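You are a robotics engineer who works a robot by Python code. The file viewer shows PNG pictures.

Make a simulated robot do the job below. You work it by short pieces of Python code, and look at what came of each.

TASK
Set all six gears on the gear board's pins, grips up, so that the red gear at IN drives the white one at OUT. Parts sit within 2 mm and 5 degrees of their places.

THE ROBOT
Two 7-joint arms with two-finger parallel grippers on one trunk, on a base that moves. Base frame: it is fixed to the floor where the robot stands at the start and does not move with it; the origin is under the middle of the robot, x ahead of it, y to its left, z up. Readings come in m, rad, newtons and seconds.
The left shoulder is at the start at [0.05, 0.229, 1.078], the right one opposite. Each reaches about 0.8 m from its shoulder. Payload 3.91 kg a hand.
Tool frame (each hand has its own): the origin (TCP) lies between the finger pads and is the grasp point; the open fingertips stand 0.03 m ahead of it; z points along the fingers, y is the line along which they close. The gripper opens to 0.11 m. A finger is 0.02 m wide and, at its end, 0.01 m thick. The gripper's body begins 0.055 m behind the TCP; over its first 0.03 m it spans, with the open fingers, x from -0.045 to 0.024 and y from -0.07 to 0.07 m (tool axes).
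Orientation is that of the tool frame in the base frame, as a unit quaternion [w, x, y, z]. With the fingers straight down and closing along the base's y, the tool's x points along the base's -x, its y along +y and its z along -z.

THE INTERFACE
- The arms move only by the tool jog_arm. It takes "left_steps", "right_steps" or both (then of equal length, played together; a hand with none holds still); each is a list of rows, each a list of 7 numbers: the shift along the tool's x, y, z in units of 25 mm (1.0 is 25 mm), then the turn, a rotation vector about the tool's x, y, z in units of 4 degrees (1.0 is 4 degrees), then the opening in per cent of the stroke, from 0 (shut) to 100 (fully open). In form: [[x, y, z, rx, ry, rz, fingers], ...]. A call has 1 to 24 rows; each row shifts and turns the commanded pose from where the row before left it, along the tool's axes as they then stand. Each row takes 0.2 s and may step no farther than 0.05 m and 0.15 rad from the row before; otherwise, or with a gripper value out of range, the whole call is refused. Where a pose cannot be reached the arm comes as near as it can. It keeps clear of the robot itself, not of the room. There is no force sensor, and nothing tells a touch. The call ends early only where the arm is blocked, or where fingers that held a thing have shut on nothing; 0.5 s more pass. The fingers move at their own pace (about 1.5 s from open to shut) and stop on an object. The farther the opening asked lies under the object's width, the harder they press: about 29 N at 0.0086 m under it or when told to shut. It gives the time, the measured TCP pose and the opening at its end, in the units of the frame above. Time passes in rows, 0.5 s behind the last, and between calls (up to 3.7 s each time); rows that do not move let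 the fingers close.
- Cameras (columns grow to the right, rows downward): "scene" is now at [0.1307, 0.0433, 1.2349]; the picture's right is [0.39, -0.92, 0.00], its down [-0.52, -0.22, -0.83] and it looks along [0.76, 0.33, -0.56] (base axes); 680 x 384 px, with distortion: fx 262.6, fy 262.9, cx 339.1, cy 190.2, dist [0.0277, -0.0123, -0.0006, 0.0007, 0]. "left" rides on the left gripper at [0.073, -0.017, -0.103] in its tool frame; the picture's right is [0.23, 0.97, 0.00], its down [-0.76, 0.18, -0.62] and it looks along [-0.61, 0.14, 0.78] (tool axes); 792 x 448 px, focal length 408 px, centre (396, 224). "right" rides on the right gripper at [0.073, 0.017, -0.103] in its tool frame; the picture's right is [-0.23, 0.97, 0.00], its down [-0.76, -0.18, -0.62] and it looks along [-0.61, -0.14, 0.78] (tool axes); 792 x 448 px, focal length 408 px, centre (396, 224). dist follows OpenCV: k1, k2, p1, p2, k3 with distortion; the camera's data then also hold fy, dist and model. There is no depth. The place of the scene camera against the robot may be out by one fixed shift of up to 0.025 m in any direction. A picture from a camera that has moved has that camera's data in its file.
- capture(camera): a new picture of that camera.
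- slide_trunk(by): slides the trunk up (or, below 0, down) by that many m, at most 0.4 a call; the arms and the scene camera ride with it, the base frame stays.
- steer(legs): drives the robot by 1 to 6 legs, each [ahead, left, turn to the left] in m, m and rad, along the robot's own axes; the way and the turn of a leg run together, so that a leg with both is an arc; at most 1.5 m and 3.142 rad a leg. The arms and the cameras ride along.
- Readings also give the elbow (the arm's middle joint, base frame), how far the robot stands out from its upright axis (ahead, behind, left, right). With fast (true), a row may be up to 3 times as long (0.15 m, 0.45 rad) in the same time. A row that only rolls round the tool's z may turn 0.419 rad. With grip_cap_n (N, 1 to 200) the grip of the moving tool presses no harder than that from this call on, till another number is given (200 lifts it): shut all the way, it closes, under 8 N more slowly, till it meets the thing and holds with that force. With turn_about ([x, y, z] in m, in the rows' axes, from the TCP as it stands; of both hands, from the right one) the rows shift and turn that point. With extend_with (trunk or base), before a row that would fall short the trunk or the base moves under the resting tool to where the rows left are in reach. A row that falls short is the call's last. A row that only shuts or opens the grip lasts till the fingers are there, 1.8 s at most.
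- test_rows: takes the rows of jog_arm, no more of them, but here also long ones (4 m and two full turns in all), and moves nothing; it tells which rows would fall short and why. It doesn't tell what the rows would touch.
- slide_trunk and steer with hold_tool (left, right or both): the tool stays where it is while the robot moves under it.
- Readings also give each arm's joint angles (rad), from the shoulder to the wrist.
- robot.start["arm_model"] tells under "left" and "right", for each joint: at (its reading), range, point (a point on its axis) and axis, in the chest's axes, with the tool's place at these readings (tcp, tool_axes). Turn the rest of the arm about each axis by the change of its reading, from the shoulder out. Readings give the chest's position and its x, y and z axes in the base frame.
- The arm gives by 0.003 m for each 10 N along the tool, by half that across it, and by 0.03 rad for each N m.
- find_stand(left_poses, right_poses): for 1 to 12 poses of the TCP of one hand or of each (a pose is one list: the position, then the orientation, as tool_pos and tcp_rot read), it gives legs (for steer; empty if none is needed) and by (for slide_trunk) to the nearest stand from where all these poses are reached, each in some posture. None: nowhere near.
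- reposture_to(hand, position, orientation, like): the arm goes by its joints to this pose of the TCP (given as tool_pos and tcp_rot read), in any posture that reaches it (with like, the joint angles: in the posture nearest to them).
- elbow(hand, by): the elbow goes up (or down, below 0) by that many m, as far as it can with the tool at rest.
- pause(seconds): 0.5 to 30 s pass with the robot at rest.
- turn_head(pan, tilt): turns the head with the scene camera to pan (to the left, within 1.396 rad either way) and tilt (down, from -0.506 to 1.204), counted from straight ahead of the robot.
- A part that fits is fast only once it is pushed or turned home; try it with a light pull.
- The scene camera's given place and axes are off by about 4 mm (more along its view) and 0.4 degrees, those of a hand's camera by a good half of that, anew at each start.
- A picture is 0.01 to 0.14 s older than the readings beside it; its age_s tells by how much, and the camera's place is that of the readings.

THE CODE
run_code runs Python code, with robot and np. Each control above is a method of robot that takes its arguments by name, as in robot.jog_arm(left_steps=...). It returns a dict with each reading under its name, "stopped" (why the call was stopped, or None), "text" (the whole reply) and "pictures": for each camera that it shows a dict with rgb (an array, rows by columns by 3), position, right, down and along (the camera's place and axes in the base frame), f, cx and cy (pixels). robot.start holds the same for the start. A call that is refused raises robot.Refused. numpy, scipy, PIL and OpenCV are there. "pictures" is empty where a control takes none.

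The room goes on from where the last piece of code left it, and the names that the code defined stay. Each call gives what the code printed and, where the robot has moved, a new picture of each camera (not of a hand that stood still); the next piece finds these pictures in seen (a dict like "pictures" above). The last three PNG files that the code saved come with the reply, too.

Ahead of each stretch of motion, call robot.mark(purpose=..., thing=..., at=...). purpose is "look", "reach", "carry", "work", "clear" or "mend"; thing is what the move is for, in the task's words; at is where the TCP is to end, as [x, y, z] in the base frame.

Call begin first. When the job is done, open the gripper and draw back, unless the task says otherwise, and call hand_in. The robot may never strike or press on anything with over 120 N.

Request:
begin()

```text
The code runs in /workdir/runs/start0.
time: 0.0
left_tool_pos: [0.3761, 0.347, 1.1066]
left_tcp_rot: [0.001, -0.001, 1.0, 0.001]
left_finger_gap: 0.1099
left_joint angles: [-0.215, 2.19, 0.536, 1.803, 2.22, -1.658, 0.499]
left_elbow: [0.1047, 0.479, 1.2602]
right_tool_pos: [0.3511, -0.0271, 1.1302]
right_tcp_rot: [0.0, -0.002, 1.0, 0.001]
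right_finger_gap: 0.11
right_joint angles: [1.923, 0.279, -1.175, 1.682, -1.141, 1.993, -1.576]
right_elbow: [0.332, -0.2968, 1.1914]
trunk travel left (down, up): [-0.298, 0.205]
robot x, y, heading: [0.0002, -0.0024, 0.005]
stands out: [0.422, 0.295, 0.549, 0.36]
chest position: [0.0007, -0.0008, 1.0783]
chest axes: [[1.0, 0.0, 0.0], [0.0, 1.0, 0.0], [0.0, 0.0, 1.0]]
head pan, tilt: [0.403, 0.595]
at 0 s; pictures: scene, right, left
```

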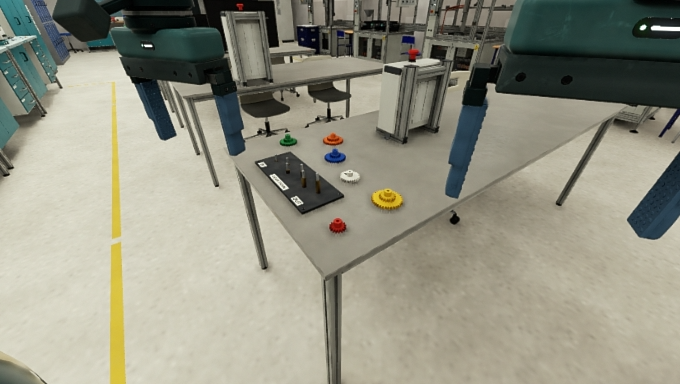

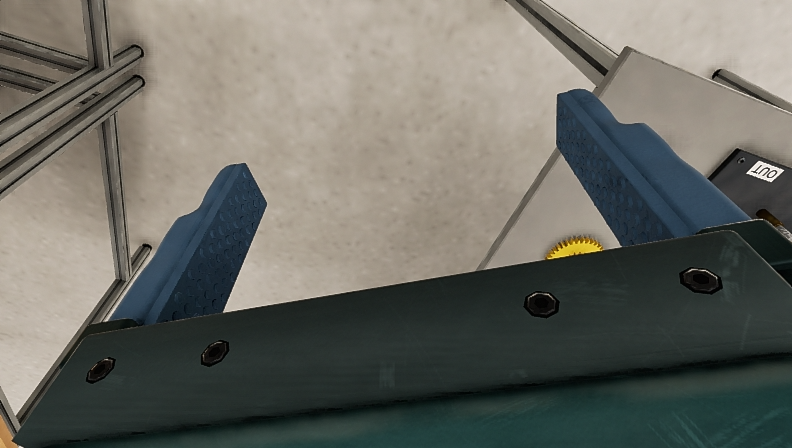

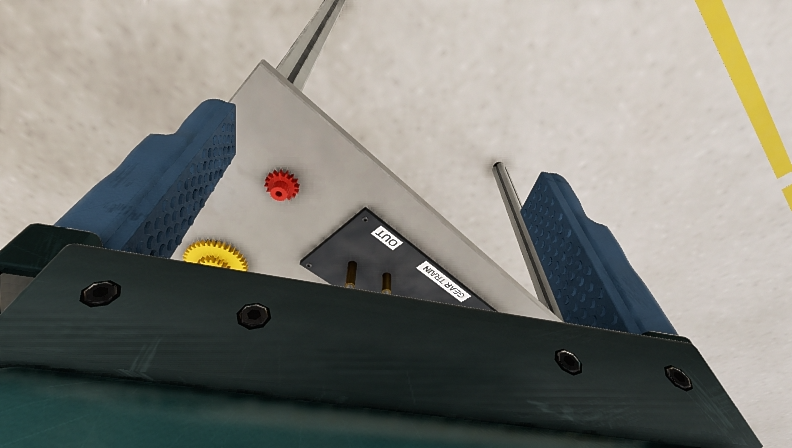

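```python
import cv2, json
from PIL import Image
S=robot.start
print(S.keys())
for k,p in S['pictures'].items():
    print(k,{a:b for a,b in p.items() if a!='rgb'})
print(S['arm_model'])
def crop(p,box,s,name):
    im=Image.fromarray(np.asarray(p['rgb']).astype(np.uint8)).crop(box)
    im=im.resize((im.width*s,im.height*s),Image.BICUBIC); im.save(name)
crop(S['pictures']['scene'],(240,120,420,250),7,'a.png')
crop(S['pictures']['left'],(170,150,510,320),4,'b.png')
```

```text
dict_keys(['stopped', 'text', 'time', 'left_tool_pos', 'left_tcp_rot', 'left_finger_gap', 'left_joint angles', 'left_elbow', 'right_tool_pos', 'right_tcp_rot', 'right_finger_gap', 'right_joint angles', 'right_elbow', 'trunk travel left (down, up)', 'robot x, y, heading', 'stands out', 'chest position', 'chest axes', 'head pan, tilt', 'pictures', 'arm_model'])
scene {'position': array([0.1307, 0.0433, 1.2349]), 'right': array([ 0.3926, -0.9197,  0.    ]), 'down': array([-0.5158, -0.2202, -0.8279]), 'along': array([ 0.7614,  0.325 , -0.5609]), 'f': 262.6, 'cx': 339.1, 'cy': 190.2, 'fy': 262.9, 'dist': array([ 0.0277, -0.0123, -0.0006,  0.0007,  0.    ]), 'model': 'radial', 'age_s': 0.035}
right {'position': array([ 0.2772, -0.0079,  1.2323]), 'right': array([0.2279, 0.9737, 0.002 ]), 'down': array([ 0.7617, -0.1795,  0.6226]), 'along': array([ 0.6065, -0.1402, -0.7826]), 'f': 408.2, 'cx': 396.0, 'cy': 224.0, 'age_s': 0.021}
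left {'position': array([0.3028, 0.3296, 1.2103]), 'right': array([-2.275e-01,  9.738e-01, -3.000e-04]), 'down': array([0.7619, 0.1782, 0.6226]), 'along': array([ 0.6063,  0.1414, -0.7825]), 'f': 408.2, 'cx': 396.0, 'cy': 224.0, 'age_s': 0.041}
{'left': {'at': [-0.21415, 2.18986, 0.53582, 1.80258, 2.22093, -1.65771, 0.49882], 'range': [[-1.15192, 2.96706], [-0.40143, 2.56563], [-2.56563, 2.56563], [0.03491, 2.51327], [-2.86234, 2.86234], [-2.00713, 2.00713], [-3.00197, 3.00197]], 'point': [[0.05, 0.1646, 0.0], [0.05, 0.229, 0.0], [0.0615, 0.3047, 0.0527], [0.1068, 0.4755, 0.1803], [0.1975, 0.4444, 0.2007], [0.3761, 0.3474, 0.2185], [0.3761, 0.3474, 0.1635]], 'axis': [[0.0, -1.0, 0.0], [0.9772, 0.0, -0.2125], [-0.1233, -0.8144, -0.5671], [0.35, 0.499, -0.7928], [-0.8754, 0.4754, -0.0872], [-0.4772, -0.8788, -0.0004], [-0.0005, -0.0002, 1.0]], 'slides': [False, False, False, False, False, False, False], 'tcp': [0.3762, 0.3474, 0.0285], 'tool_axes': [[-1.0, -0.0013, -0.0005], [-0.0013, 1.0, 0.0002], [0.0005, 0.0002, -1.0]]}, 'right': {'at': [1.92318, 0.27838, -1.17426, 1.68215, -1.14075, 1.99334, -1.57568], 'range': [[-1.15192, 2.96706], [-0.40143, 2.56563], [-2.56563, 2.56563], [0.03491, 2.51327], [-2.86234, 2.86234], [-2.00713, 2.00713], [-3.00197, 3.00197]], 'point': [[0.05, -0.1646, 0.0], [0.05, -0.229, 0.0], [0.1339, -0.2546, 0.0309], [0.3318, -0.2965, 0.1119], [0.3504, -0.2124, 0.1589], [0.3511, -0.0264, 0.2425], [0.3511, -0.0263, 0.1875]], 'axis': [[0.0, -1.0, 0.0], [0.3451, 0.0, -0.9386], [0.9024, -0.2748, 0.3319], [-0.418, -0.3713, 0.8291], [0.0037, 0.912, 0.4103], [-1.0, 0.0039, 0.0004], [-0.0004, 0.0002, -1.0]], 'slides': [False, False, False, False, False, False, False], 'tcp': [0.3511, -0.0263, 0.0525], 'tool_axes': [[-1.0, -0.0009, 0.0004], [-0.0009, 1.0, 0.0002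], [-0.0004, 0.0002, -1.0]]}}
at 0 s; pictures: a.png, b.png
```

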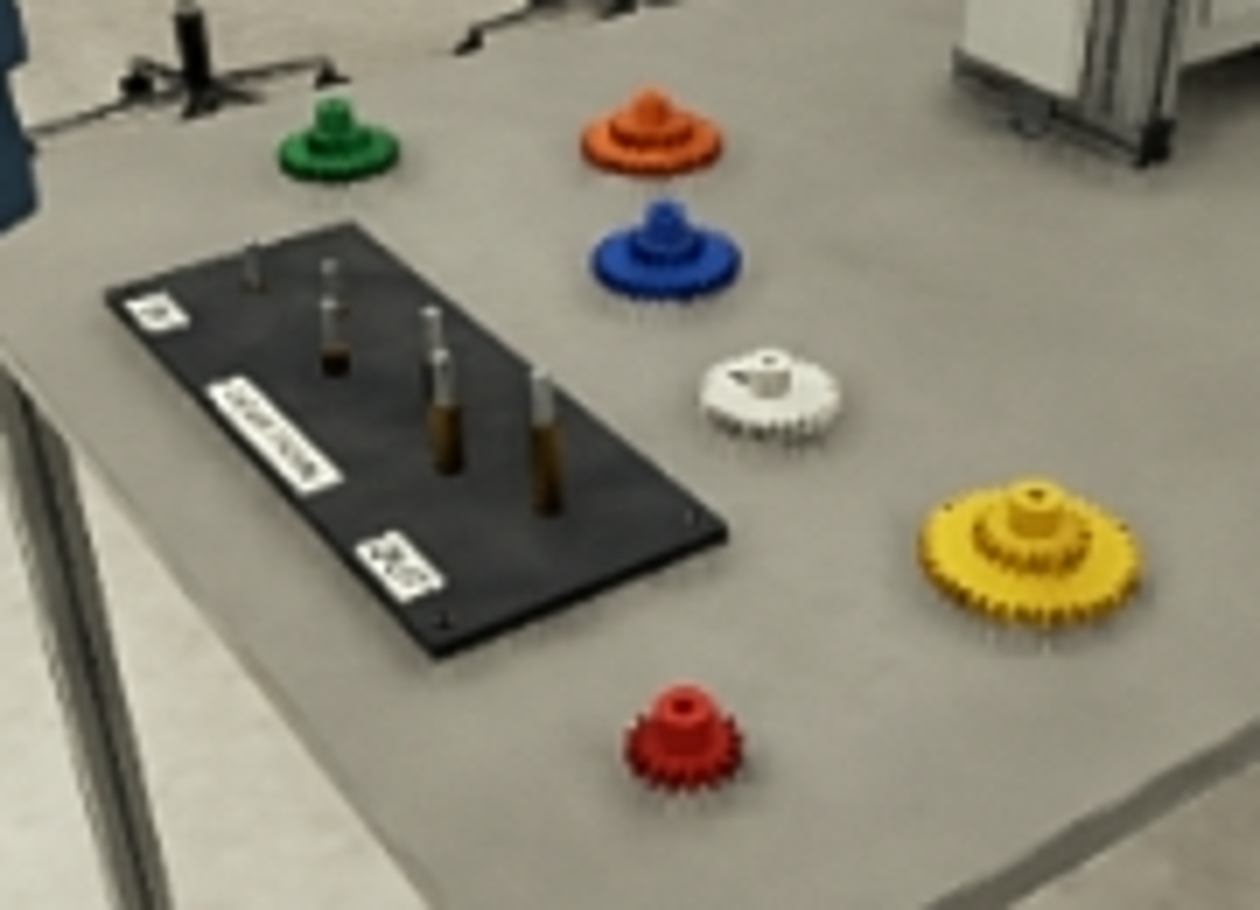

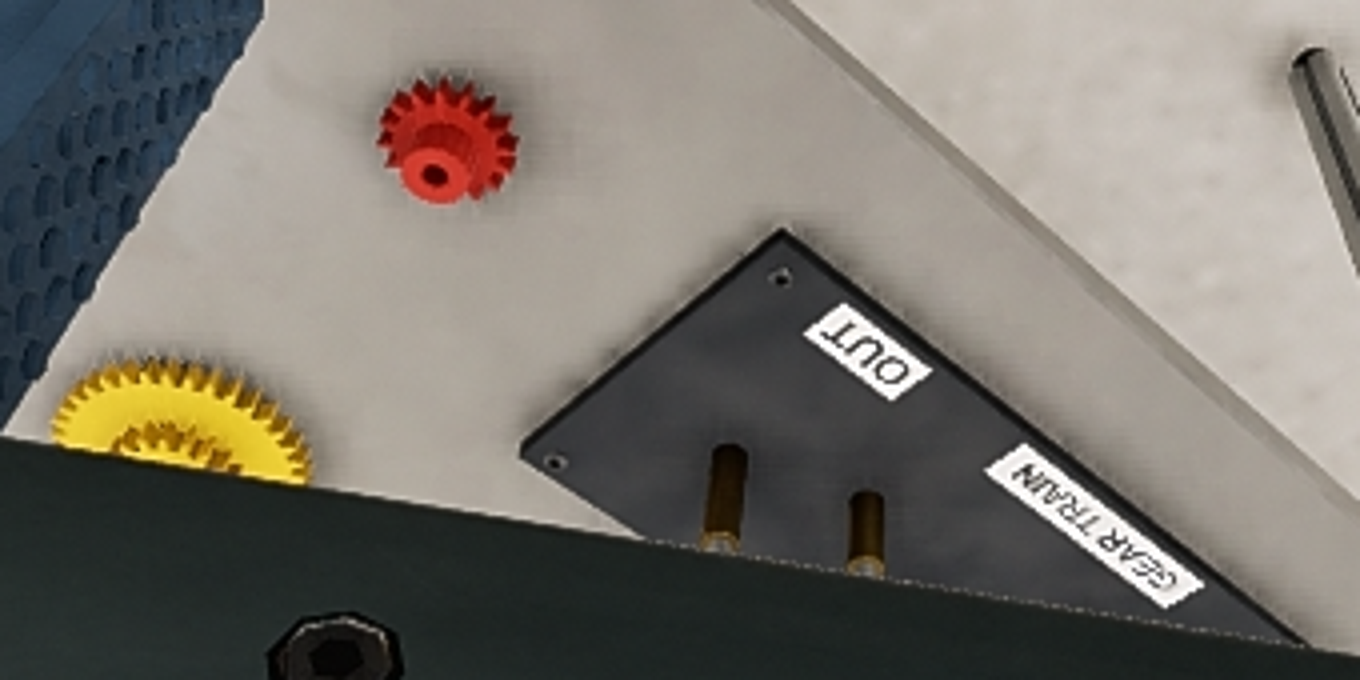

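```python
from scipy.spatial.transform import Rotation as Rot
from scipy.optimize import least_squares
np.set_printoptions(precision=4,suppress=True,linewidth=150)
def camR(p):
    R=np.array([p['right'],p['down'],p['along']],float).T
    u,s,vt=np.linalg.svd(R); return u@vt
def Kof(p): return np.array([[p['f'],0,p['cx']],[0,p.get('fy',p['f']),p['cy']],[0,0,1.]])
def ray(p,u,v):
    if 'dist' in p:
        xy=cv2.undistortPoints(np.array([[[u,v]]],float),Kof(p),np.array(p['dist'],float))[0,0]
    else: xy=[(u-p['cx'])/p['f'],(v-p['cy'])/p['f']]
    d=camR(p)@np.array([xy[0],xy[1],1.]); return np.array(p['position'],float),d/np.linalg.norm(d)
def proj(p,X):
    X=np.atleast_2d(X); c=(X-p['position'])@camR(p)
    if 'dist' in p:
        return cv2.projectPoints(c.astype(float),np.zeros(3),np.zeros(3),Kof(p),np.array(p['dist'],float))[0][:,0]
    return c[:,:2]/c[:,2:]*p['f']+[p['cx'],p['cy']]
def onz(p,u,v,z):
    o,d=ray(p,u,v); return o+d*(z-o[2])/d[2]
def tri(obs):
    A=np.zeros((3,3));b=np.zeros(3);rs=[ray(*o) for o in obs]
    for o,d in rs:
        M=np.eye(3)-np.outer(d,d);A+=M;b+=M@o
    X=np.linalg.solve(A,b)
    return X,[round(float(np.linalg.norm(np.cross(X-o,d))),4) for o,d in rs]
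sc=S['pictures']['scene'];L0=S['pictures']['left'];R0=S['pictures']['right']
a=lambda x,y:(sc,240+x/7-.5,120+y/7-.5)
b=lambda x,y:(L0,170+x/4-.5,150+y/4-.5)
print('red top',tri([a(683,706),b(435,175)]))
print('corner',tri([a(436,647),b(783,238),(R0,738,150)]))
print('corner',tri([b(783,238),(R0,738,150)]))
print('corner2',tri([a(727,527),b(522,455)]))
print('table corner',tri([(sc,325,276),(L0,263,61),(R0,627,47)]), tri([(L0,263,61),(R0,627,47)]))
crop(R0,(540,30,792,290),4,'a.png')
```

```text
red top (array([0.6132, 0.2529, 0.7864]), [0.0032, 0.0032])
corner (array([0.624 , 0.3644, 0.768 ]), [0.0037, 0.0048, 0.0042])
corner (array([0.6261, 0.3633, 0.7661]), [0.0041, 0.0041])
corner2 (array([0.7408, 0.2881, 0.7753]), [0.0025, 0.0025])
table corner (array([0.4678, 0.2195, 0.7467]), [0.0018, 0.0039, 0.0034]) (array([0.4685, 0.2187, 0.7457]), [0.0036, 0.0036])
at 0 s; pictures: a.png
```

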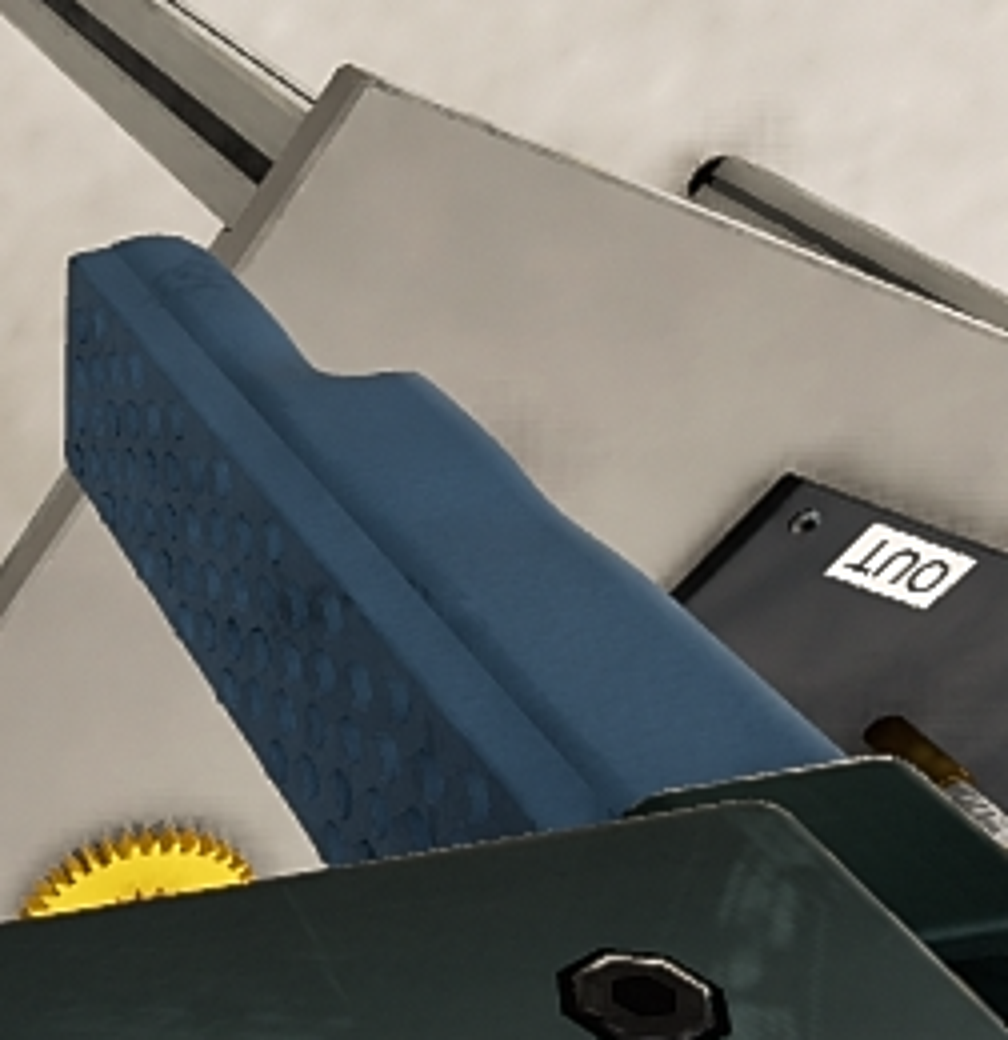

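```python
zt=0.76
for n,(x,y) in dict(red=(685,758),yellow=(1030,560),white=(770,405),blue=(666,268),orange=(652,150),green=(339,160)).items(): print(n,onz(*a(x,y),zt+.005))
for n,(x,y) in dict(c1=(436,647),c2=(727,527),c3=(352,222),c4=(105,290),p0=(254,288),p1=(335,310),p2=(336,368),p3=(434,405),p4=(449,466),p5=(548,509)).items(): print(n,onz(*a(x,y),zt+.008))
for uv in [(325,276),(236,166),(445,211),(612,115),(245,138),(376,112)]: print(uv,onz(sc,*uv,zt))
for uv in [(376,132),(404,143),(438,131)]: print('box',uv,onz(sc,*uv,zt))
for uv in [(263,66),(560,320),(235,100)]: print(uv,onz(L0,*uv,zt))
print(onz(sc,265,268,0))
```

```text
red [0.6047 0.2506 0.765 ]
yellow [0.779  0.1635 0.765 ]
white [0.855  0.3136 0.765 ]
blue [0.9687 0.4199 0.765 ]
orange [1.1127 0.4934 0.765 ]
green [1.022  0.6659 0.765 ]
c1 [0.6226 0.3679 0.768 ]
c2 [0.7465 0.2919 0.768 ]
c3 [0.9447 0.608  0.768 ]
c4 [0.8201 0.6854 0.768 ]
p0 [0.8538 0.6131 0.768 ]
p1 [0.8498 0.5594 0.768 ]
p2 [0.7978 0.5258 0.768 ]
p3 [0.7859 0.4626 0.768 ]
p4 [0.7413 0.429  0.768 ]
p5 [0.728  0.3709 0.768 ]
(325, 276) [0.458  0.2164 0.76  ]
(236, 166) [0.7721 0.7336 0.76  ]
(445, 211) [ 0.7968 -0.0032  0.76  ]
(612, 115) [ 2.0191 -0.7543  0.76  ]
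(245, 138) [0.9953 0.8765 0.76  ]
(376, 112) [1.5897 0.437  0.76  ]
box (376, 132) [1.2994 0.3508 0.76  ]
box (404, 143) [1.2243 0.2019 0.76  ]
box (438, 131) [1.4253 0.0812 0.76  ]
(263, 66) [0.4724 0.2219 0.76  ]
(560, 320) [0.7941 0.7363 0.76  ]
(235, 100) [0.5181 0.192  0.76  ]
[0.8958 0.839  0.    ]
at 0 s; pictures: none, as the robot has not moved
```

```python
def Rdown(yaw): return Rot.from_euler('z',yaw).as_matrix()@np.diag([-1.,1,-1])
def q_of(R):
    x,y,z,w=Rot.from_matrix(R).as_quat(); return [w,x,y,z]
def R_of(q): return Rot.from_quat([q[1],q[2],q[3],q[0]]).as_matrix()
H=-0.558
P=lambda x,y,z,yaw=H:[x,y,z]+q_of(Rdown(yaw))
lp=[P(1.1127,.4934,.81),P(1.022,.666,.81),P(.9687,.42,.81),P(.85,.56,.83),P(.74,.43,.93)]
rp=[P(.61,.25,.81),P(.78,.165,.81),P(.855,.314,.81),P(.854,.613,.82),P(.728,.371,.93)]
print(robot.find_stand(left_poses=lp,right_poses=rp))
print(robot.find_stand(left_poses=lp+rp))
print(robot.find_stand(right_poses=lp+rp))
for uv in [(140,55),(140,85),(148,248)]: print(onz(R0,*uv,0))
print(onz(sc,20,365,0.3),onz(sc,45,383,0.3))
```

```text
{'stopped': None, 'text': 'legs: None\nby: None', 'legs': None, 'by': None, 'pictures': {}}
{'stopped': None, 'text': 'legs: [[0.375, 0.6, 0.0], [0.0, 0.0, -1.571]]\nby: -0.1', 'legs': [[0.375, 0.6, 0.0], [0.0, 0.0, -1.571]], 'by': -0.1, 'pictures': {}}
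{'stopped': None, 'text': 'legs: [[0.525, 0.675, 0.0], [0.0, 0.0, 0.262]]\nby: -0.2', 'legs': [[0.525, 0.675, 0.0], [0.0, 0.0, 0.262]], 'by': -0.2, 'pictures': {}}
[ 0.4526 -0.8084  0.    ]
[ 0.53   -0.8615  0.    ]
[ 1.1231 -1.2323  0.    ]
[0.0843 1.132  0.3   ] [0.0897 0.997  0.3   ]
at 0 s; pictures: scene
```

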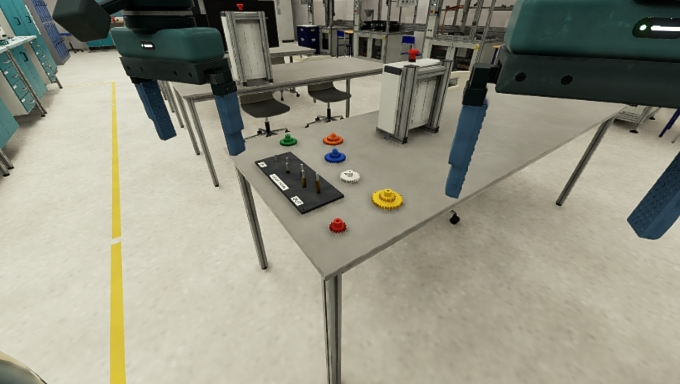

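```python
AM=S['arm_model']
def fk(h,q,full=False):
    m=AM[h];R=np.eye(3);t=np.zeros(3);pts=[]
    for i in range(7):
        ax=np.array(m['axis'][i]);ax=ax/np.linalg.norm(ax);p=np.array(m['point'][i])
        pts.append(R@p+t)
        Ri=Rot.from_rotvec(ax*(q[i]-m['at'][i])).as_matrix()
        t=R@(p-Ri@p)+t;R=R@Ri
    out=(R@np.array(m['tcp'])+t,R@np.array(m['tool_axes']).T)
    return out+(pts,) if full else out
def ik(h,p,R,q0):
    rg=np.array(AM[h]['range'])
    def f(q):
        pp,RR=fk(h,q);return np.r_[pp-p,.3*Rot.from_matrix(RR@R.T).as_rotvec(),1e-3*(q-q0)]
    r=least_squares(f,np.clip(q0,rg[:,0]+.06,rg[:,1]-.06),bounds=(rg[:,0]+.05,rg[:,1]-.05))
    return r.x,np.linalg.norm(r.fun[:6])
T=dict(red=(.098,.098),yellow=(.292,.116),white=(.277,.284),blue=(.317,.434),orange=(.40,.572),green=(.232,.671),p0=(.117,.537),p1=(.142,.489),p3=(.139,.373),p4=(.119,.321),p5=(.139,.265))
for (u0,v0,dz) in [(-.25,.39,-.08),(-.22,.39,-.08)]:
  print(u0,v0,dz)
  for h in ['left','right']:
    for n,(u,v) in T.items():
        q,e=ik(h,np.array([u-u0,v-v0,.81-(1.078+dz)]),Rdown(0),np.array(AM[h]['at']))
        print(h,n,round(e,4),q.round(2))
```

```text
-0.25 0.39 -0.08
left red 0.3471 [-1.1   2.52  1.28  2.26  1.82 -0.83  1.57]
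left yellow 0.3703 [-1.1   2.52  1.19  2.01  1.84 -0.81  1.29]
left white 0.2302 [-1.1   2.52  1.14  1.94  1.85 -0.95  1.2 ]
left blue 0.1393 [-1.1   2.52  1.04  1.74  1.9  -1.05  0.97]
left orange 0.115 [-1.1   2.52  0.89  1.43  2.01 -1.08  0.61]
left green 0.0 [-0.9   2.45  0.58  1.69  2.08 -1.06  0.6 ]
left p0 0.0 [-0.97  2.52  0.89  2.14  1.85 -1.09  1.28]
left p1 0.0278 [-1.1   2.52  1.07  2.07  1.81 -1.17  1.3 ]
left p3 0.119 [-1.1   2.52  1.16  2.14  1.82 -1.08  1.4 ]
left p4 0.1584 [-1.1   2.52  1.19  2.2   1.81 -1.03  1.47]
left p5 0.2083 [-1.1   2.52  1.21  2.18  1.82 -0.98  1.45]
right red 0.0 [ 1.5   1.29 -1.48  2.23 -1.58  1.6  -2.21]
right yellow 0.0 [ 1.53  0.77 -1.5   1.39 -1.61  1.61 -2.52]
right white 0.0 [ 1.54  0.43 -1.52  1.4  -1.6   1.6  -2.18]
right blue 0.0 [ 1.58 -0.13 -1.58  0.72 -1.56  1.57 -2.29]
right orange 0.1058 [ 1.57 -0.35 -1.57  0.45 -1.59  1.38 -2.34]
right green 0.0941 [ 1.57 -0.35 -1.57  0.92 -1.58  1.4  -1.87]
right p0 0.0 [ 1.58 -0.18 -1.57  1.4  -1.56  1.57 -1.56]
right p1 0.0 [ 1.56 -0.03 -1.56  1.5  -1.58  1.58 -1.61]
right p3 0.0 [ 1.52  0.34 -1.51  1.85 -1.6   1.62 -1.64]
right p4 0.0 [ 1.5   0.52 -1.49  2.03 -1.6   1.64 -1.64]
right p5 0.0 [ 1.49  0.69 -1.47  2.04 -1.6   1.64 -1.8 ]
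-0.22 0.39 -0.08
left red 0.3453 [-1.1   2.52  1.29  2.31  1.82 -0.84  1.61]
left yellow 0.3613 [-1.1   2.52  1.2   2.04  1.83 -0.82  1.33]
left white 0.2197 [-1.1   2.52  1.15  1.99  1.84 -0.96  1.25]
left blue 0.1242 [-1.1   2.52  1.05  1.8   1.88 -1.07  1.03]
left orange 0.0937 [-1.1   2.52  0.9   1.46  2.   -1.1   0.64]
left green 0.0 [-0.83  2.4   0.55  1.82  2.03 -1.04  0.67]
left p0 0.0 [-0.91  2.52  0.85  2.25  1.84 -1.04  1.36]
left p1 0.0208 [-1.1   2.52  1.09  2.15  1.79 -1.17  1.4 ]
left p3 0.1139 [-1.1   2.52  1.17  2.21  1.81 -1.08  1.47]
left p4 0.1548 [-1.1   2.52  1.21  2.26  1.81 -1.04  1.53]
left p5 0.2041 [-1.1   2.52  1.22  2.23  1.82 -0.98  1.51]
right red 0.0 [ 1.51  1.37 -1.5   2.34 -1.57  1.59 -2.17]
right yellow 0.0 [ 1.52  0.85 -1.49  1.55 -1.61  1.61 -2.45]
right white 0.0 [ 1.53  0.49 -1.51  1.55 -1.61  1.61 -2.08]
right blue 0.0 [ 1.57 -0.03 -1.57  0.97 -1.57  1.58 -2.14]
right orange 0.0874 [ 1.57 -0.35 -1.57  0.5  -1.58  1.42 -2.29]
right green 0.0858 [ 1.57 -0.35 -1.57  0.99 -1.58  1.42 -1.8 ]
right p0 0.0 [ 1.58 -0.18 -1.57  1.5  -1.56  1.57 -1.46]
right p1 0.0 [ 1.56 -0.02 -1.56  1.61 -1.58  1.59 -1.51]
right p3 0.0 [ 1.52  0.35 -1.51  1.95 -1.6   1.63 -1.54]
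right p4 0.0 [ 1.49  0.53 -1.48  2.13 -1.6   1.65 -1.54]
right p5 0.0 [ 1.48  0.72 -1.47  2.15 -1.6   1.64 -1.72]
at 0 s; pictures: none, as the robot has not moved
```

```python
W=dict(red=(.61,.25),yellow=(.779,.164),white=(.855,.314),blue=(.969,.42),orange=(1.113,.493),green=(1.022,.666),p0=(.854,.613),p1=(.85,.559),p2=(.798,.526),p3=(.786,.463),p4=(.741,.429),p5=(.728,.371))
for (bx,by,hd) in [(.525,.87,0)]:
  for yaw in [0,-.558]:
    print(yaw)
    for n,(x,y) in W.items():
        p=Rot.from_euler('z',-hd).apply([x-bx,y-by,.81-1.078])
        q,e=ik('right',p,Rdown(yaw-hd),np.array(AM['right']['at']))
        print(n,round(e,4),q.round(2),round(np.hypot(p[0]-.05,p[1]+.229),3),fk('right',q,True)[2][3])
```

```text
0
red 0.0 [-0.27  2.3  -1.4   1.85 -2.81 -0.45 -1.75] 0.393 [ 0.1052 -0.4734  0.1836]
yellow 0.1135 [ 0.11  1.97 -0.95  1.72 -1.57  0.69 -2.95] 0.519 [ 0.0498 -0.5209  0.1063]
white 0.03 [ 0.39  1.72 -0.77  1.78 -1.57  1.18 -2.95] 0.43 [ 0.0513 -0.5377  0.0348]
blue 0.0 [ 1.39  1.28 -1.59  1.58 -1.63  1.38 -2.83] 0.452 [ 0.1572 -0.5198 -0.0201]
orange 0.0 [ 1.42  0.72 -1.55  0.93 -1.61  1.44 -2.93] 0.558 [ 0.293  -0.4189 -0.0369]
green 0.0 [ 1.41  0.73 -1.58  1.6  -1.7   1.45 -2.26] 0.448 [ 0.2914 -0.4203 -0.0405]
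p0 0.0 [ 1.36  1.2  -1.64  2.28 -1.8   1.42 -2.05] 0.28 [ 0.1764 -0.5113 -0.0285]
p1 0.0 [ 1.38  1.38 -1.66  2.26 -1.78  1.38 -2.24] 0.287 [ 0.1274 -0.5293 -0.0169]
p2 0.0 [ 1.39  1.61 -1.72  2.38 -1.81  1.34 -2.34] 0.251 [ 0.0567 -0.5395 -0.0042]
p3 0.0 [ 1.42  1.79 -1.75  2.3  -1.77  1.31 -2.61] 0.276 [ 0.0018 -0.5358  0.0038]
p4 0.0 [ 1.43  2.   -1.79  2.32 -1.77  1.28 -2.8 ] 0.269 [-0.0605 -0.5191  0.0109]
p5 0.0084 [ 0.69  2.08 -1.32  2.19 -1.57  0.9  -2.95] 0.31 [-0.0307 -0.5093  0.1067]
-0.558
red 0.0232 [ 1.28  2.31 -1.78  1.91 -1.57  1.11 -2.95] 0.393 [-0.138  -0.4707  0.0524]
yellow 0.0297 [ 1.58  1.78 -1.83  1.35 -1.57  1.31 -2.95] 0.519 [ 0.0035 -0.5361 -0.0056]
white 0.0 [ 1.45  1.67 -1.71  1.68 -1.59  1.31 -2.57] 0.43 [ 0.0396 -0.5394 -0.0014]
blue 0.0 [ 1.38  1.28 -1.58  1.58 -1.63  1.38 -2.28] 0.452 [ 0.1572 -0.5198 -0.0204]
orange 0.0 [ 1.42  0.72 -1.55  0.93 -1.62  1.44 -2.38] 0.558 [ 0.293  -0.4189 -0.0373]
green 0.0 [ 1.39  0.73 -1.56  1.6  -1.71  1.47 -1.71] 0.448 [ 0.2909 -0.4202 -0.0436]
p0 0.0 [ 1.34  1.21 -1.61  2.28 -1.81  1.43 -1.49] 0.28 [ 0.1757 -0.5114 -0.0309]
p1 0.0 [ 1.37  1.38 -1.65  2.26 -1.78  1.38 -1.68] 0.287 [ 0.1273 -0.5293 -0.0176]
p2 0.0 [ 1.39  1.61 -1.72  2.38 -1.81  1.34 -1.78] 0.251 [ 0.0568 -0.5395 -0.0043]
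p3 0.0 [ 1.43  1.79 -1.76  2.3  -1.77  1.31 -2.05] 0.276 [ 0.0016 -0.5358  0.003 ]
p4 0.0 [ 1.46  2.   -1.8   2.32 -1.77  1.29 -2.24] 0.269 [-0.0614 -0.5189  0.0082]
p5 0.0 [ 1.49  2.09 -1.81  2.17 -1.71  1.3  -2.48] 0.31 [-0.0856 -0.5084  0.0062]
at 0 s; pictures: none, as the robot has not moved
```

```python
robot.mark(purpose="look",thing="the way to the gear board",at=[0.351,-0.027,1.13])
r=robot.turn_head(pan=1.2,tilt=0.85)
print(r['text'])
```

```text
time: 1.5
left_tool_pos: [0.3761, 0.347, 1.1066]
left_tcp_rot: [0.001, -0.001, 1.0, 0.001]
left_finger_gap: 0.1099
left_joint angles: [-0.215, 2.19, 0.536, 1.803, 2.22, -1.658, 0.499]
left_elbow: [0.1047, 0.479, 1.2602]
right_tool_pos: [0.351, -0.0271, 1.1302]
right_tcp_rot: [0.0, -0.002, 1.0, 0.001]
right_finger_gap: 0.11
right_joint angles: [1.923, 0.279, -1.175, 1.682, -1.141, 1.993, -1.576]
right_elbow: [0.332, -0.2968, 1.1914]
trunk travel left (down, up): [-0.298, 0.205]
robot x, y, heading: [0.0002, -0.0024, 0.005]
stands out: [0.422, 0.295, 0.549, 0.36]
chest position: [0.0007, -0.0008, 1.0783]
chest axes: [[1.0, 0.0, 0.0], [0.0, 1.0, 0.0], [0.0, 0.0, 1.0]]
head pan, tilt: [1.201, 0.85]
at 2 s; pictures: scene
```

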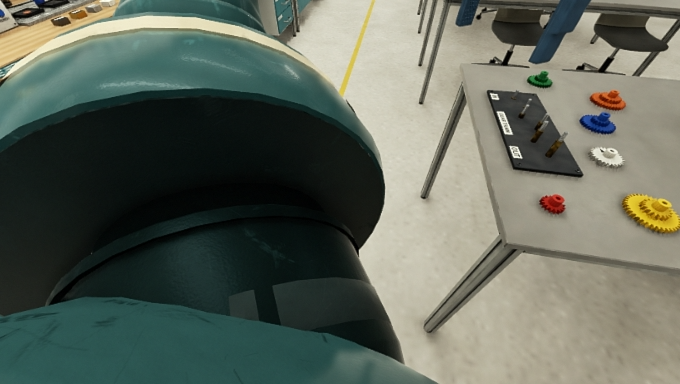

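```python
sc2=seen['scene']
robot.mark(purpose="reach",thing="gear board and red gear",at=[0.888,0.78,1.13])
r=robot.steer(legs=[[0.17,0.5,0],[0.348,0.387,-0.15]])
print(r['text'])
r=robot.turn_head(pan=-0.83,tilt=0.9)
```

```text
time: 10.0
left_tool_pos: [0.9704, 1.1363, 1.107]
left_tcp_rot: [0.0, 0.083, 0.997, 0.0]
left_finger_gap: 0.1099
left_joint angles: [-0.215, 2.19, 0.536, 1.803, 2.222, -1.658, 0.499]
left_elbow: [0.7255, 1.3102, 1.2586]
right_tool_pos: [0.8845, 0.7717, 1.1309]
right_tcp_rot: [0.0, 0.083, 0.997, 0.0]
right_finger_gap: 0.11
right_joint angles: [1.923, 0.278, -1.175, 1.682, -1.141, 1.993, -1.576]
right_elbow: [0.8186, 0.5094, 1.1891]
trunk travel left (down, up): [-0.298, 0.205]
robot x, y, heading: [0.5434, 0.8564, -0.168]
stands out: [0.422, 0.295, 0.549, 0.36]
chest position: [0.5423, 0.8569, 1.077]
chest axes: [[0.9861, -0.1661, 0.0002], [0.1661, 0.9861, 0.0002], [-0.0003, -0.0001, 1.0]]
head pan, tilt: [1.201, 0.85]
at 12 s; pictures: scene, right, left
```

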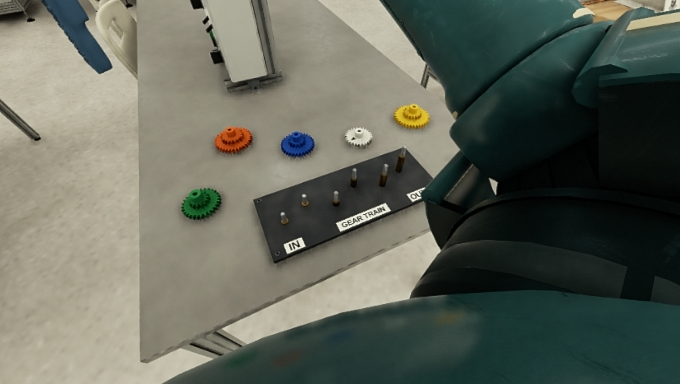

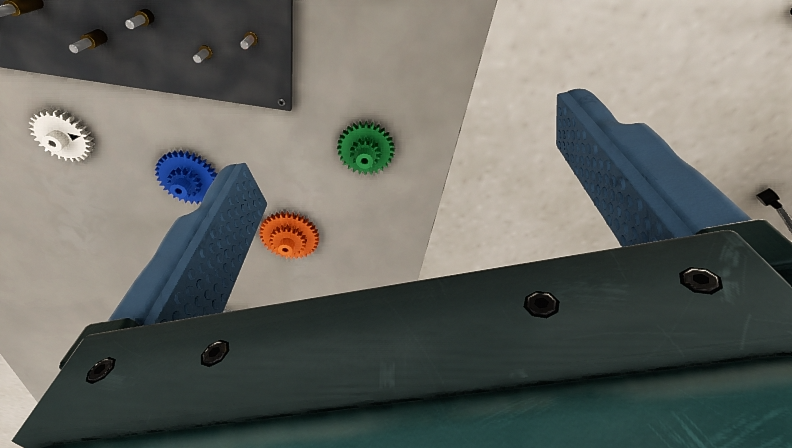

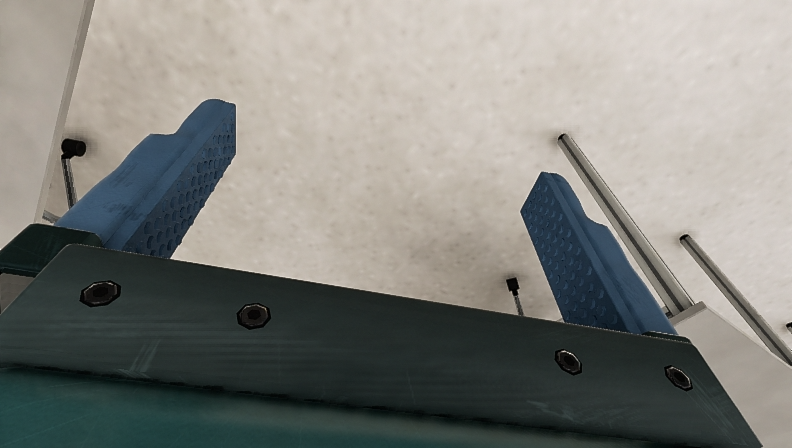

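```python
import time
def snap(cam='right',n=6):
    ps=[]
    for i in range(n):
        c=robot.capture(camera=cam); ps.append(c['pictures'][cam])
    p=dict(ps[-1]); p['rgb']=np.mean([np.asarray(x['rgb'],float) for x in ps],0)
    p['spread']=np.ptp([x['position'] for x in ps],axis=0)
    p['keys']=c
    return p
t=time.time()
V={}
V['r1']=snap();V['s1']=snap('scene')
print(time.time()-t)
print(V['r1']['keys'].keys(),V['r1']['keys']['text'],V['r1']['spread'])
print({k:v for k,v in V['r1'].items() if k not in('rgb','keys')})
print(r['right_tool_pos'],r['right_tcp_rot'])
crop(V['r1'],(0,0,420,280),4,'a.png');crop(V['s1'],(170,90,450,270),6,'b.png')
```

```text
3.277005195617676
dict_keys(['stopped', 'text', 'taken', 'pictures']) taken [0. 0. 0.]
{'position': array([0.8138, 0.8028, 1.2325]), 'right': array([0.3856, 0.9227, 0.0004]), 'down': array([ 0.7219, -0.302 ,  0.6226]), 'along': array([ 0.5745, -0.2398, -0.7825]), 'f': 408.2, 'cx': 396.0, 'cy': 224.0, 'age_s': 0.021, 'spread': array([0., 0., 0.])}
[0.8849, 0.772, 1.1308] [0.0, 0.083, 0.997, 0.0]
at 12 s; pictures: a.png, b.png
```

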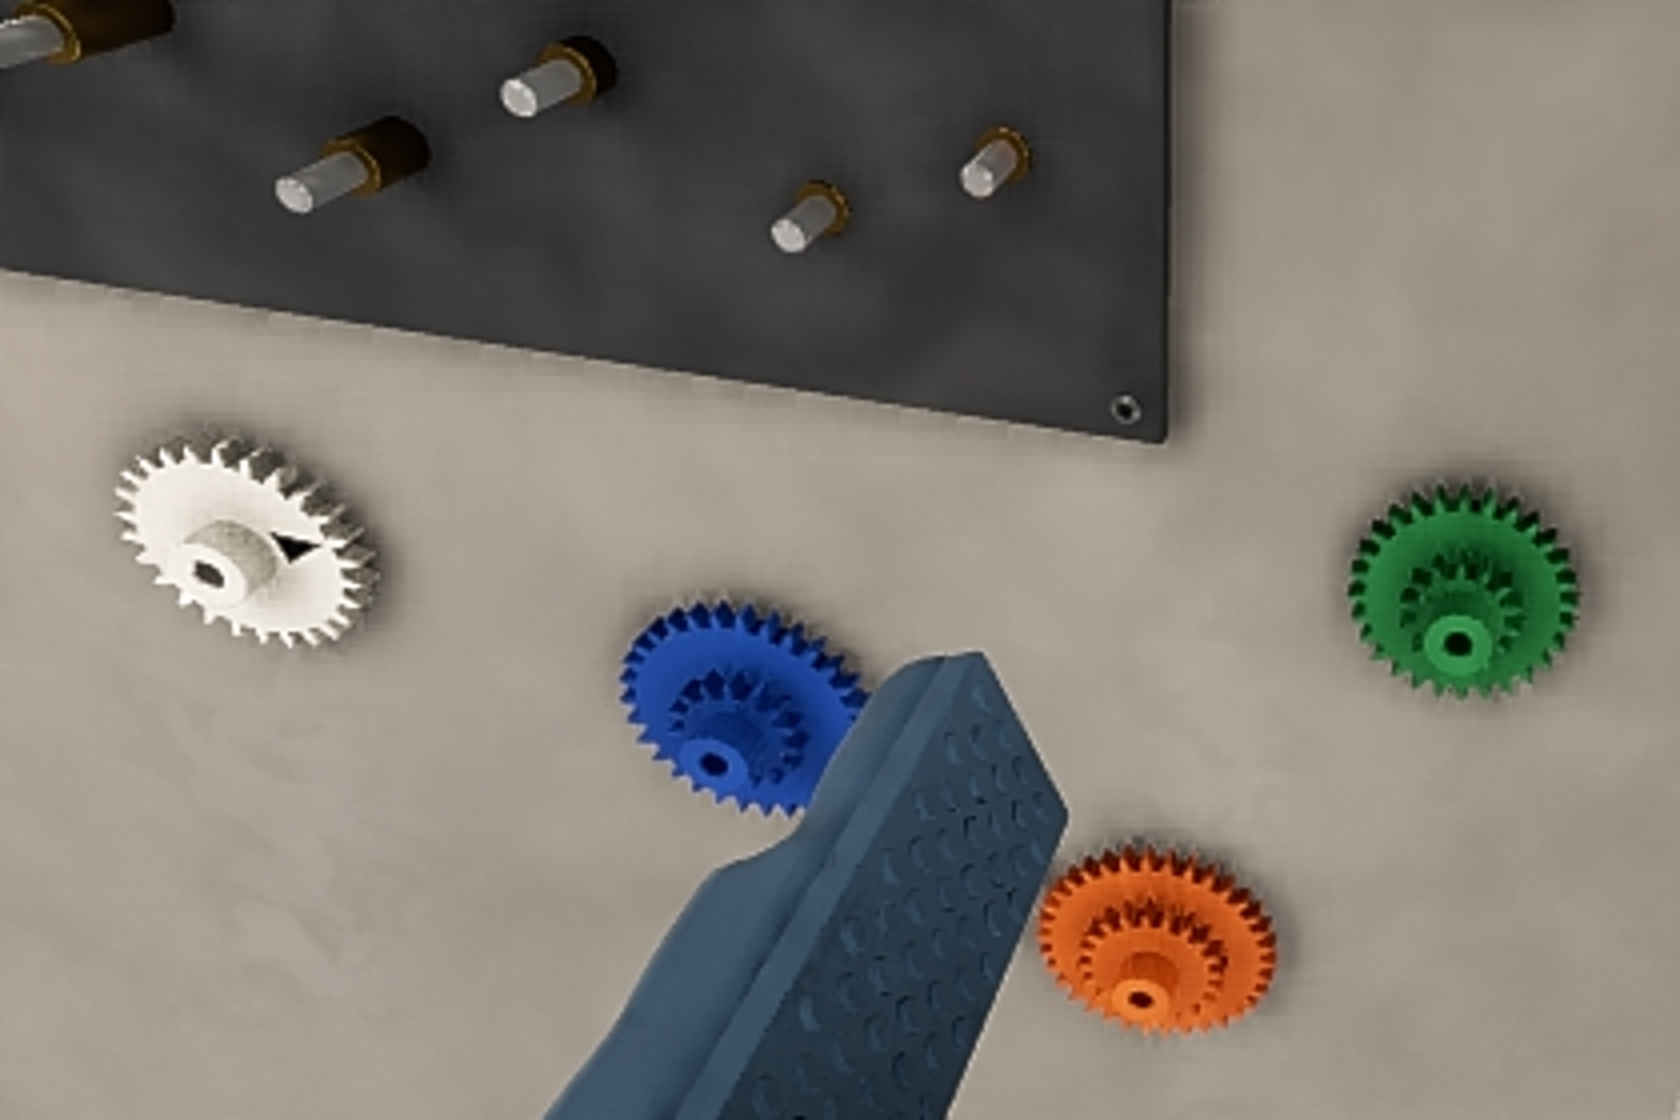

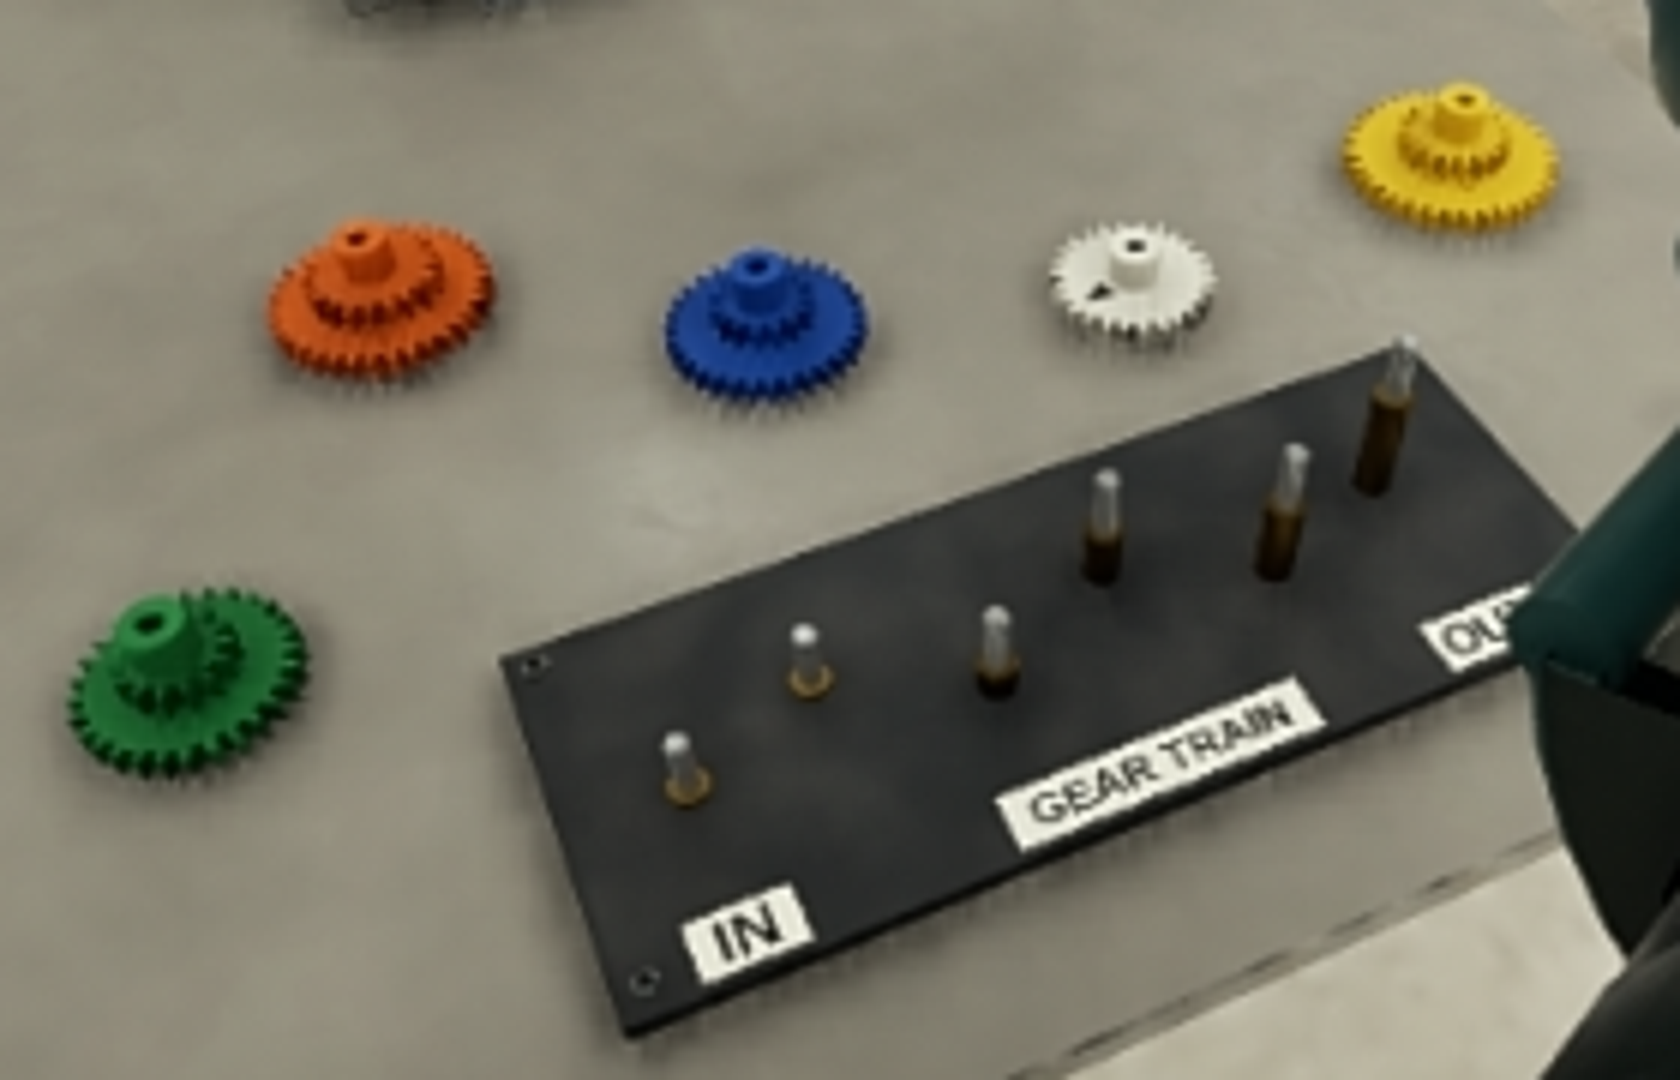

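```python
def snap(cam='right'):
    p=dict(robot.capture(camera=cam)['pictures'][cam]); p['rgb']=np.asarray(p['rgb'],float)
    p['tcp']=np.array(last['right_tool_pos']);p['q']=np.array(last['right_tcp_rot']);p['gap']=last['right_finger_gap'];p['j']=np.array(last['right_joint angles'])
    return p
last=r
V['r1']=snap()
def cur(): return np.array(last['right_tool_pos']),R_of(last['right_tcp_rot'])
def rows_for(poses,grips,start=None):
    p,R=start or cur();rows=[]
    for (pn,Rn),g in zip(poses,grips):
        rows.append([*map(float,R.T@(pn-p)/.025),*map(float,np.degrees(Rot.from_matrix(R.T@Rn).as_rotvec())/4),float(g)]);p,R=pn,Rn
    return rows
def path(pts,Rend,step=.035,rstep=.1,start=None,rnd=0.03,rfrac=1.,nmin=2):
    p0,R0_=start or cur();P_=[p0]+[np.array(x,float) for x in pts]
    D=[P_[0]]
    for i in range(1,len(P_)-1):
        a_,b_,c_=P_[i-1:i+2];l1=np.linalg.norm(a_-b_);l2=np.linalg.norm(c_-b_)
        A=b_+(a_-b_)/l1*min(rnd,l1/2);C=b_+(c_-b_)/l2*min(rnd,l2/2)
        D+=[(1-t)**2*A+2*t*(1-t)*b_+t*t*C for t in np.linspace(0,1,12)]
    D=np.array(D+[P_[-1]]);s=np.r_[0,np.cumsum(np.linalg.norm(np.diff(D,axis=0),axis=1))]
    rv=Rot.from_matrix(Rend@R0_.T).as_rotvec()
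    n=int(max(nmin,np.ceil(1.3*s[-1]/step),np.ceil(1.3*np.linalg.norm(rv)/rstep/rfrac)));n=min(n,24)
    t=(np.arange(n)+.5)/n;v=np.minimum(1,np.minimum(t,1-t)/.22);f=np.cumsum(v)/v.sum()
    return [(np.array([np.interp(x*s[-1],s,D[:,k]) for k in range(3)]),Rot.from_rotvec(rv*min(1,x/rfrac)).as_matrix()@R0_) for x in f]
LOG=[]
def jog(rows,**kw):
    global last
    last=robot.jog_arm(right_steps=rows,**kw);LOG.append((rows,{k:v for k,v in last.items() if k!='pictures'}))
    print('t',last['time'],'stopped',last['stopped'],last['right_tool_pos'],last['right_tcp_rot'],'gap',last['right_finger_gap'],last['right_joint angles'],'chest',last['chest position'])
    return last
def move(pts,yaw,g,kw={},**k):
    ps=path(pts,Rdown(yaw),**k);rows=rows_for(ps,[g]*len(ps),k.get('start'))
    return jog(rows,**kw)
ps=path([[.83,.60,.90],[.73,.43,.90],[.61,.25,.87],[.61,.25,.81]],Rdown(-1.0),step=.045)
print(robot.test_rows(right_steps=rows_for(ps,[100]*24))['text'])
robot.mark(purpose="reach",thing="red gear",at=[0.61,0.25,0.81])
move([[.83,.60,.90]],-.5,100,step=.045)
V['r2']=snap()
```

```text
every row is in reach
t 14.5 stopped None [0.8283, 0.6011, 0.8986] [-0.003, 0.246, 0.969, 0.001] gap 0.11 [1.649, 1.049, -1.613, 2.337, -1.52, 1.56, -1.527] chest [0.5427, 0.8573, 1.0769]
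at 15 s; pictures: scene, right
```

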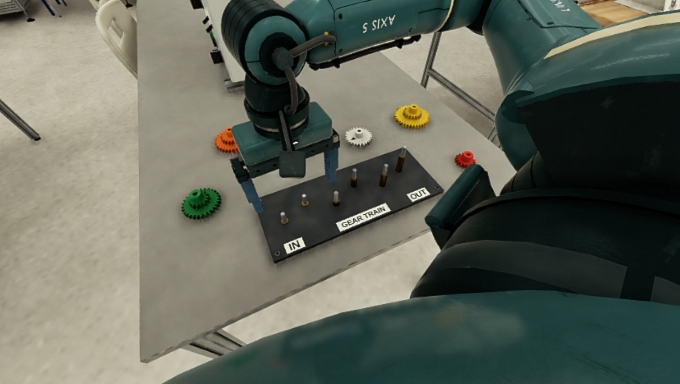

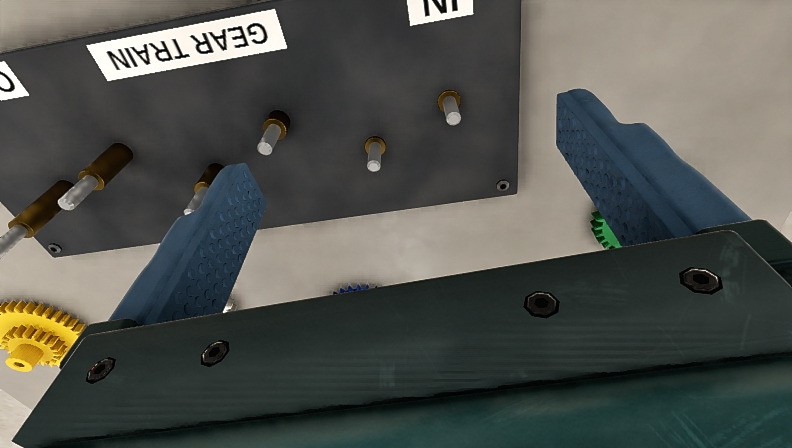

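```python
move([[.728,.445,.905]],-.72,100,step=.045)
V['r3']=snap()
crop(V['r2'],(240,70,480,190),7,'a.png')
```

```text
t 16.2 stopped None [0.7281, 0.4434, 0.9068] [0.003, 0.354, 0.935, -0.003] gap 0.11 [1.625, 1.805, -1.538, 2.433, -1.522, 1.635, -1.955] chest [0.5427, 0.8572, 1.0769]
at 16 s; pictures: scene, right, a.png
```

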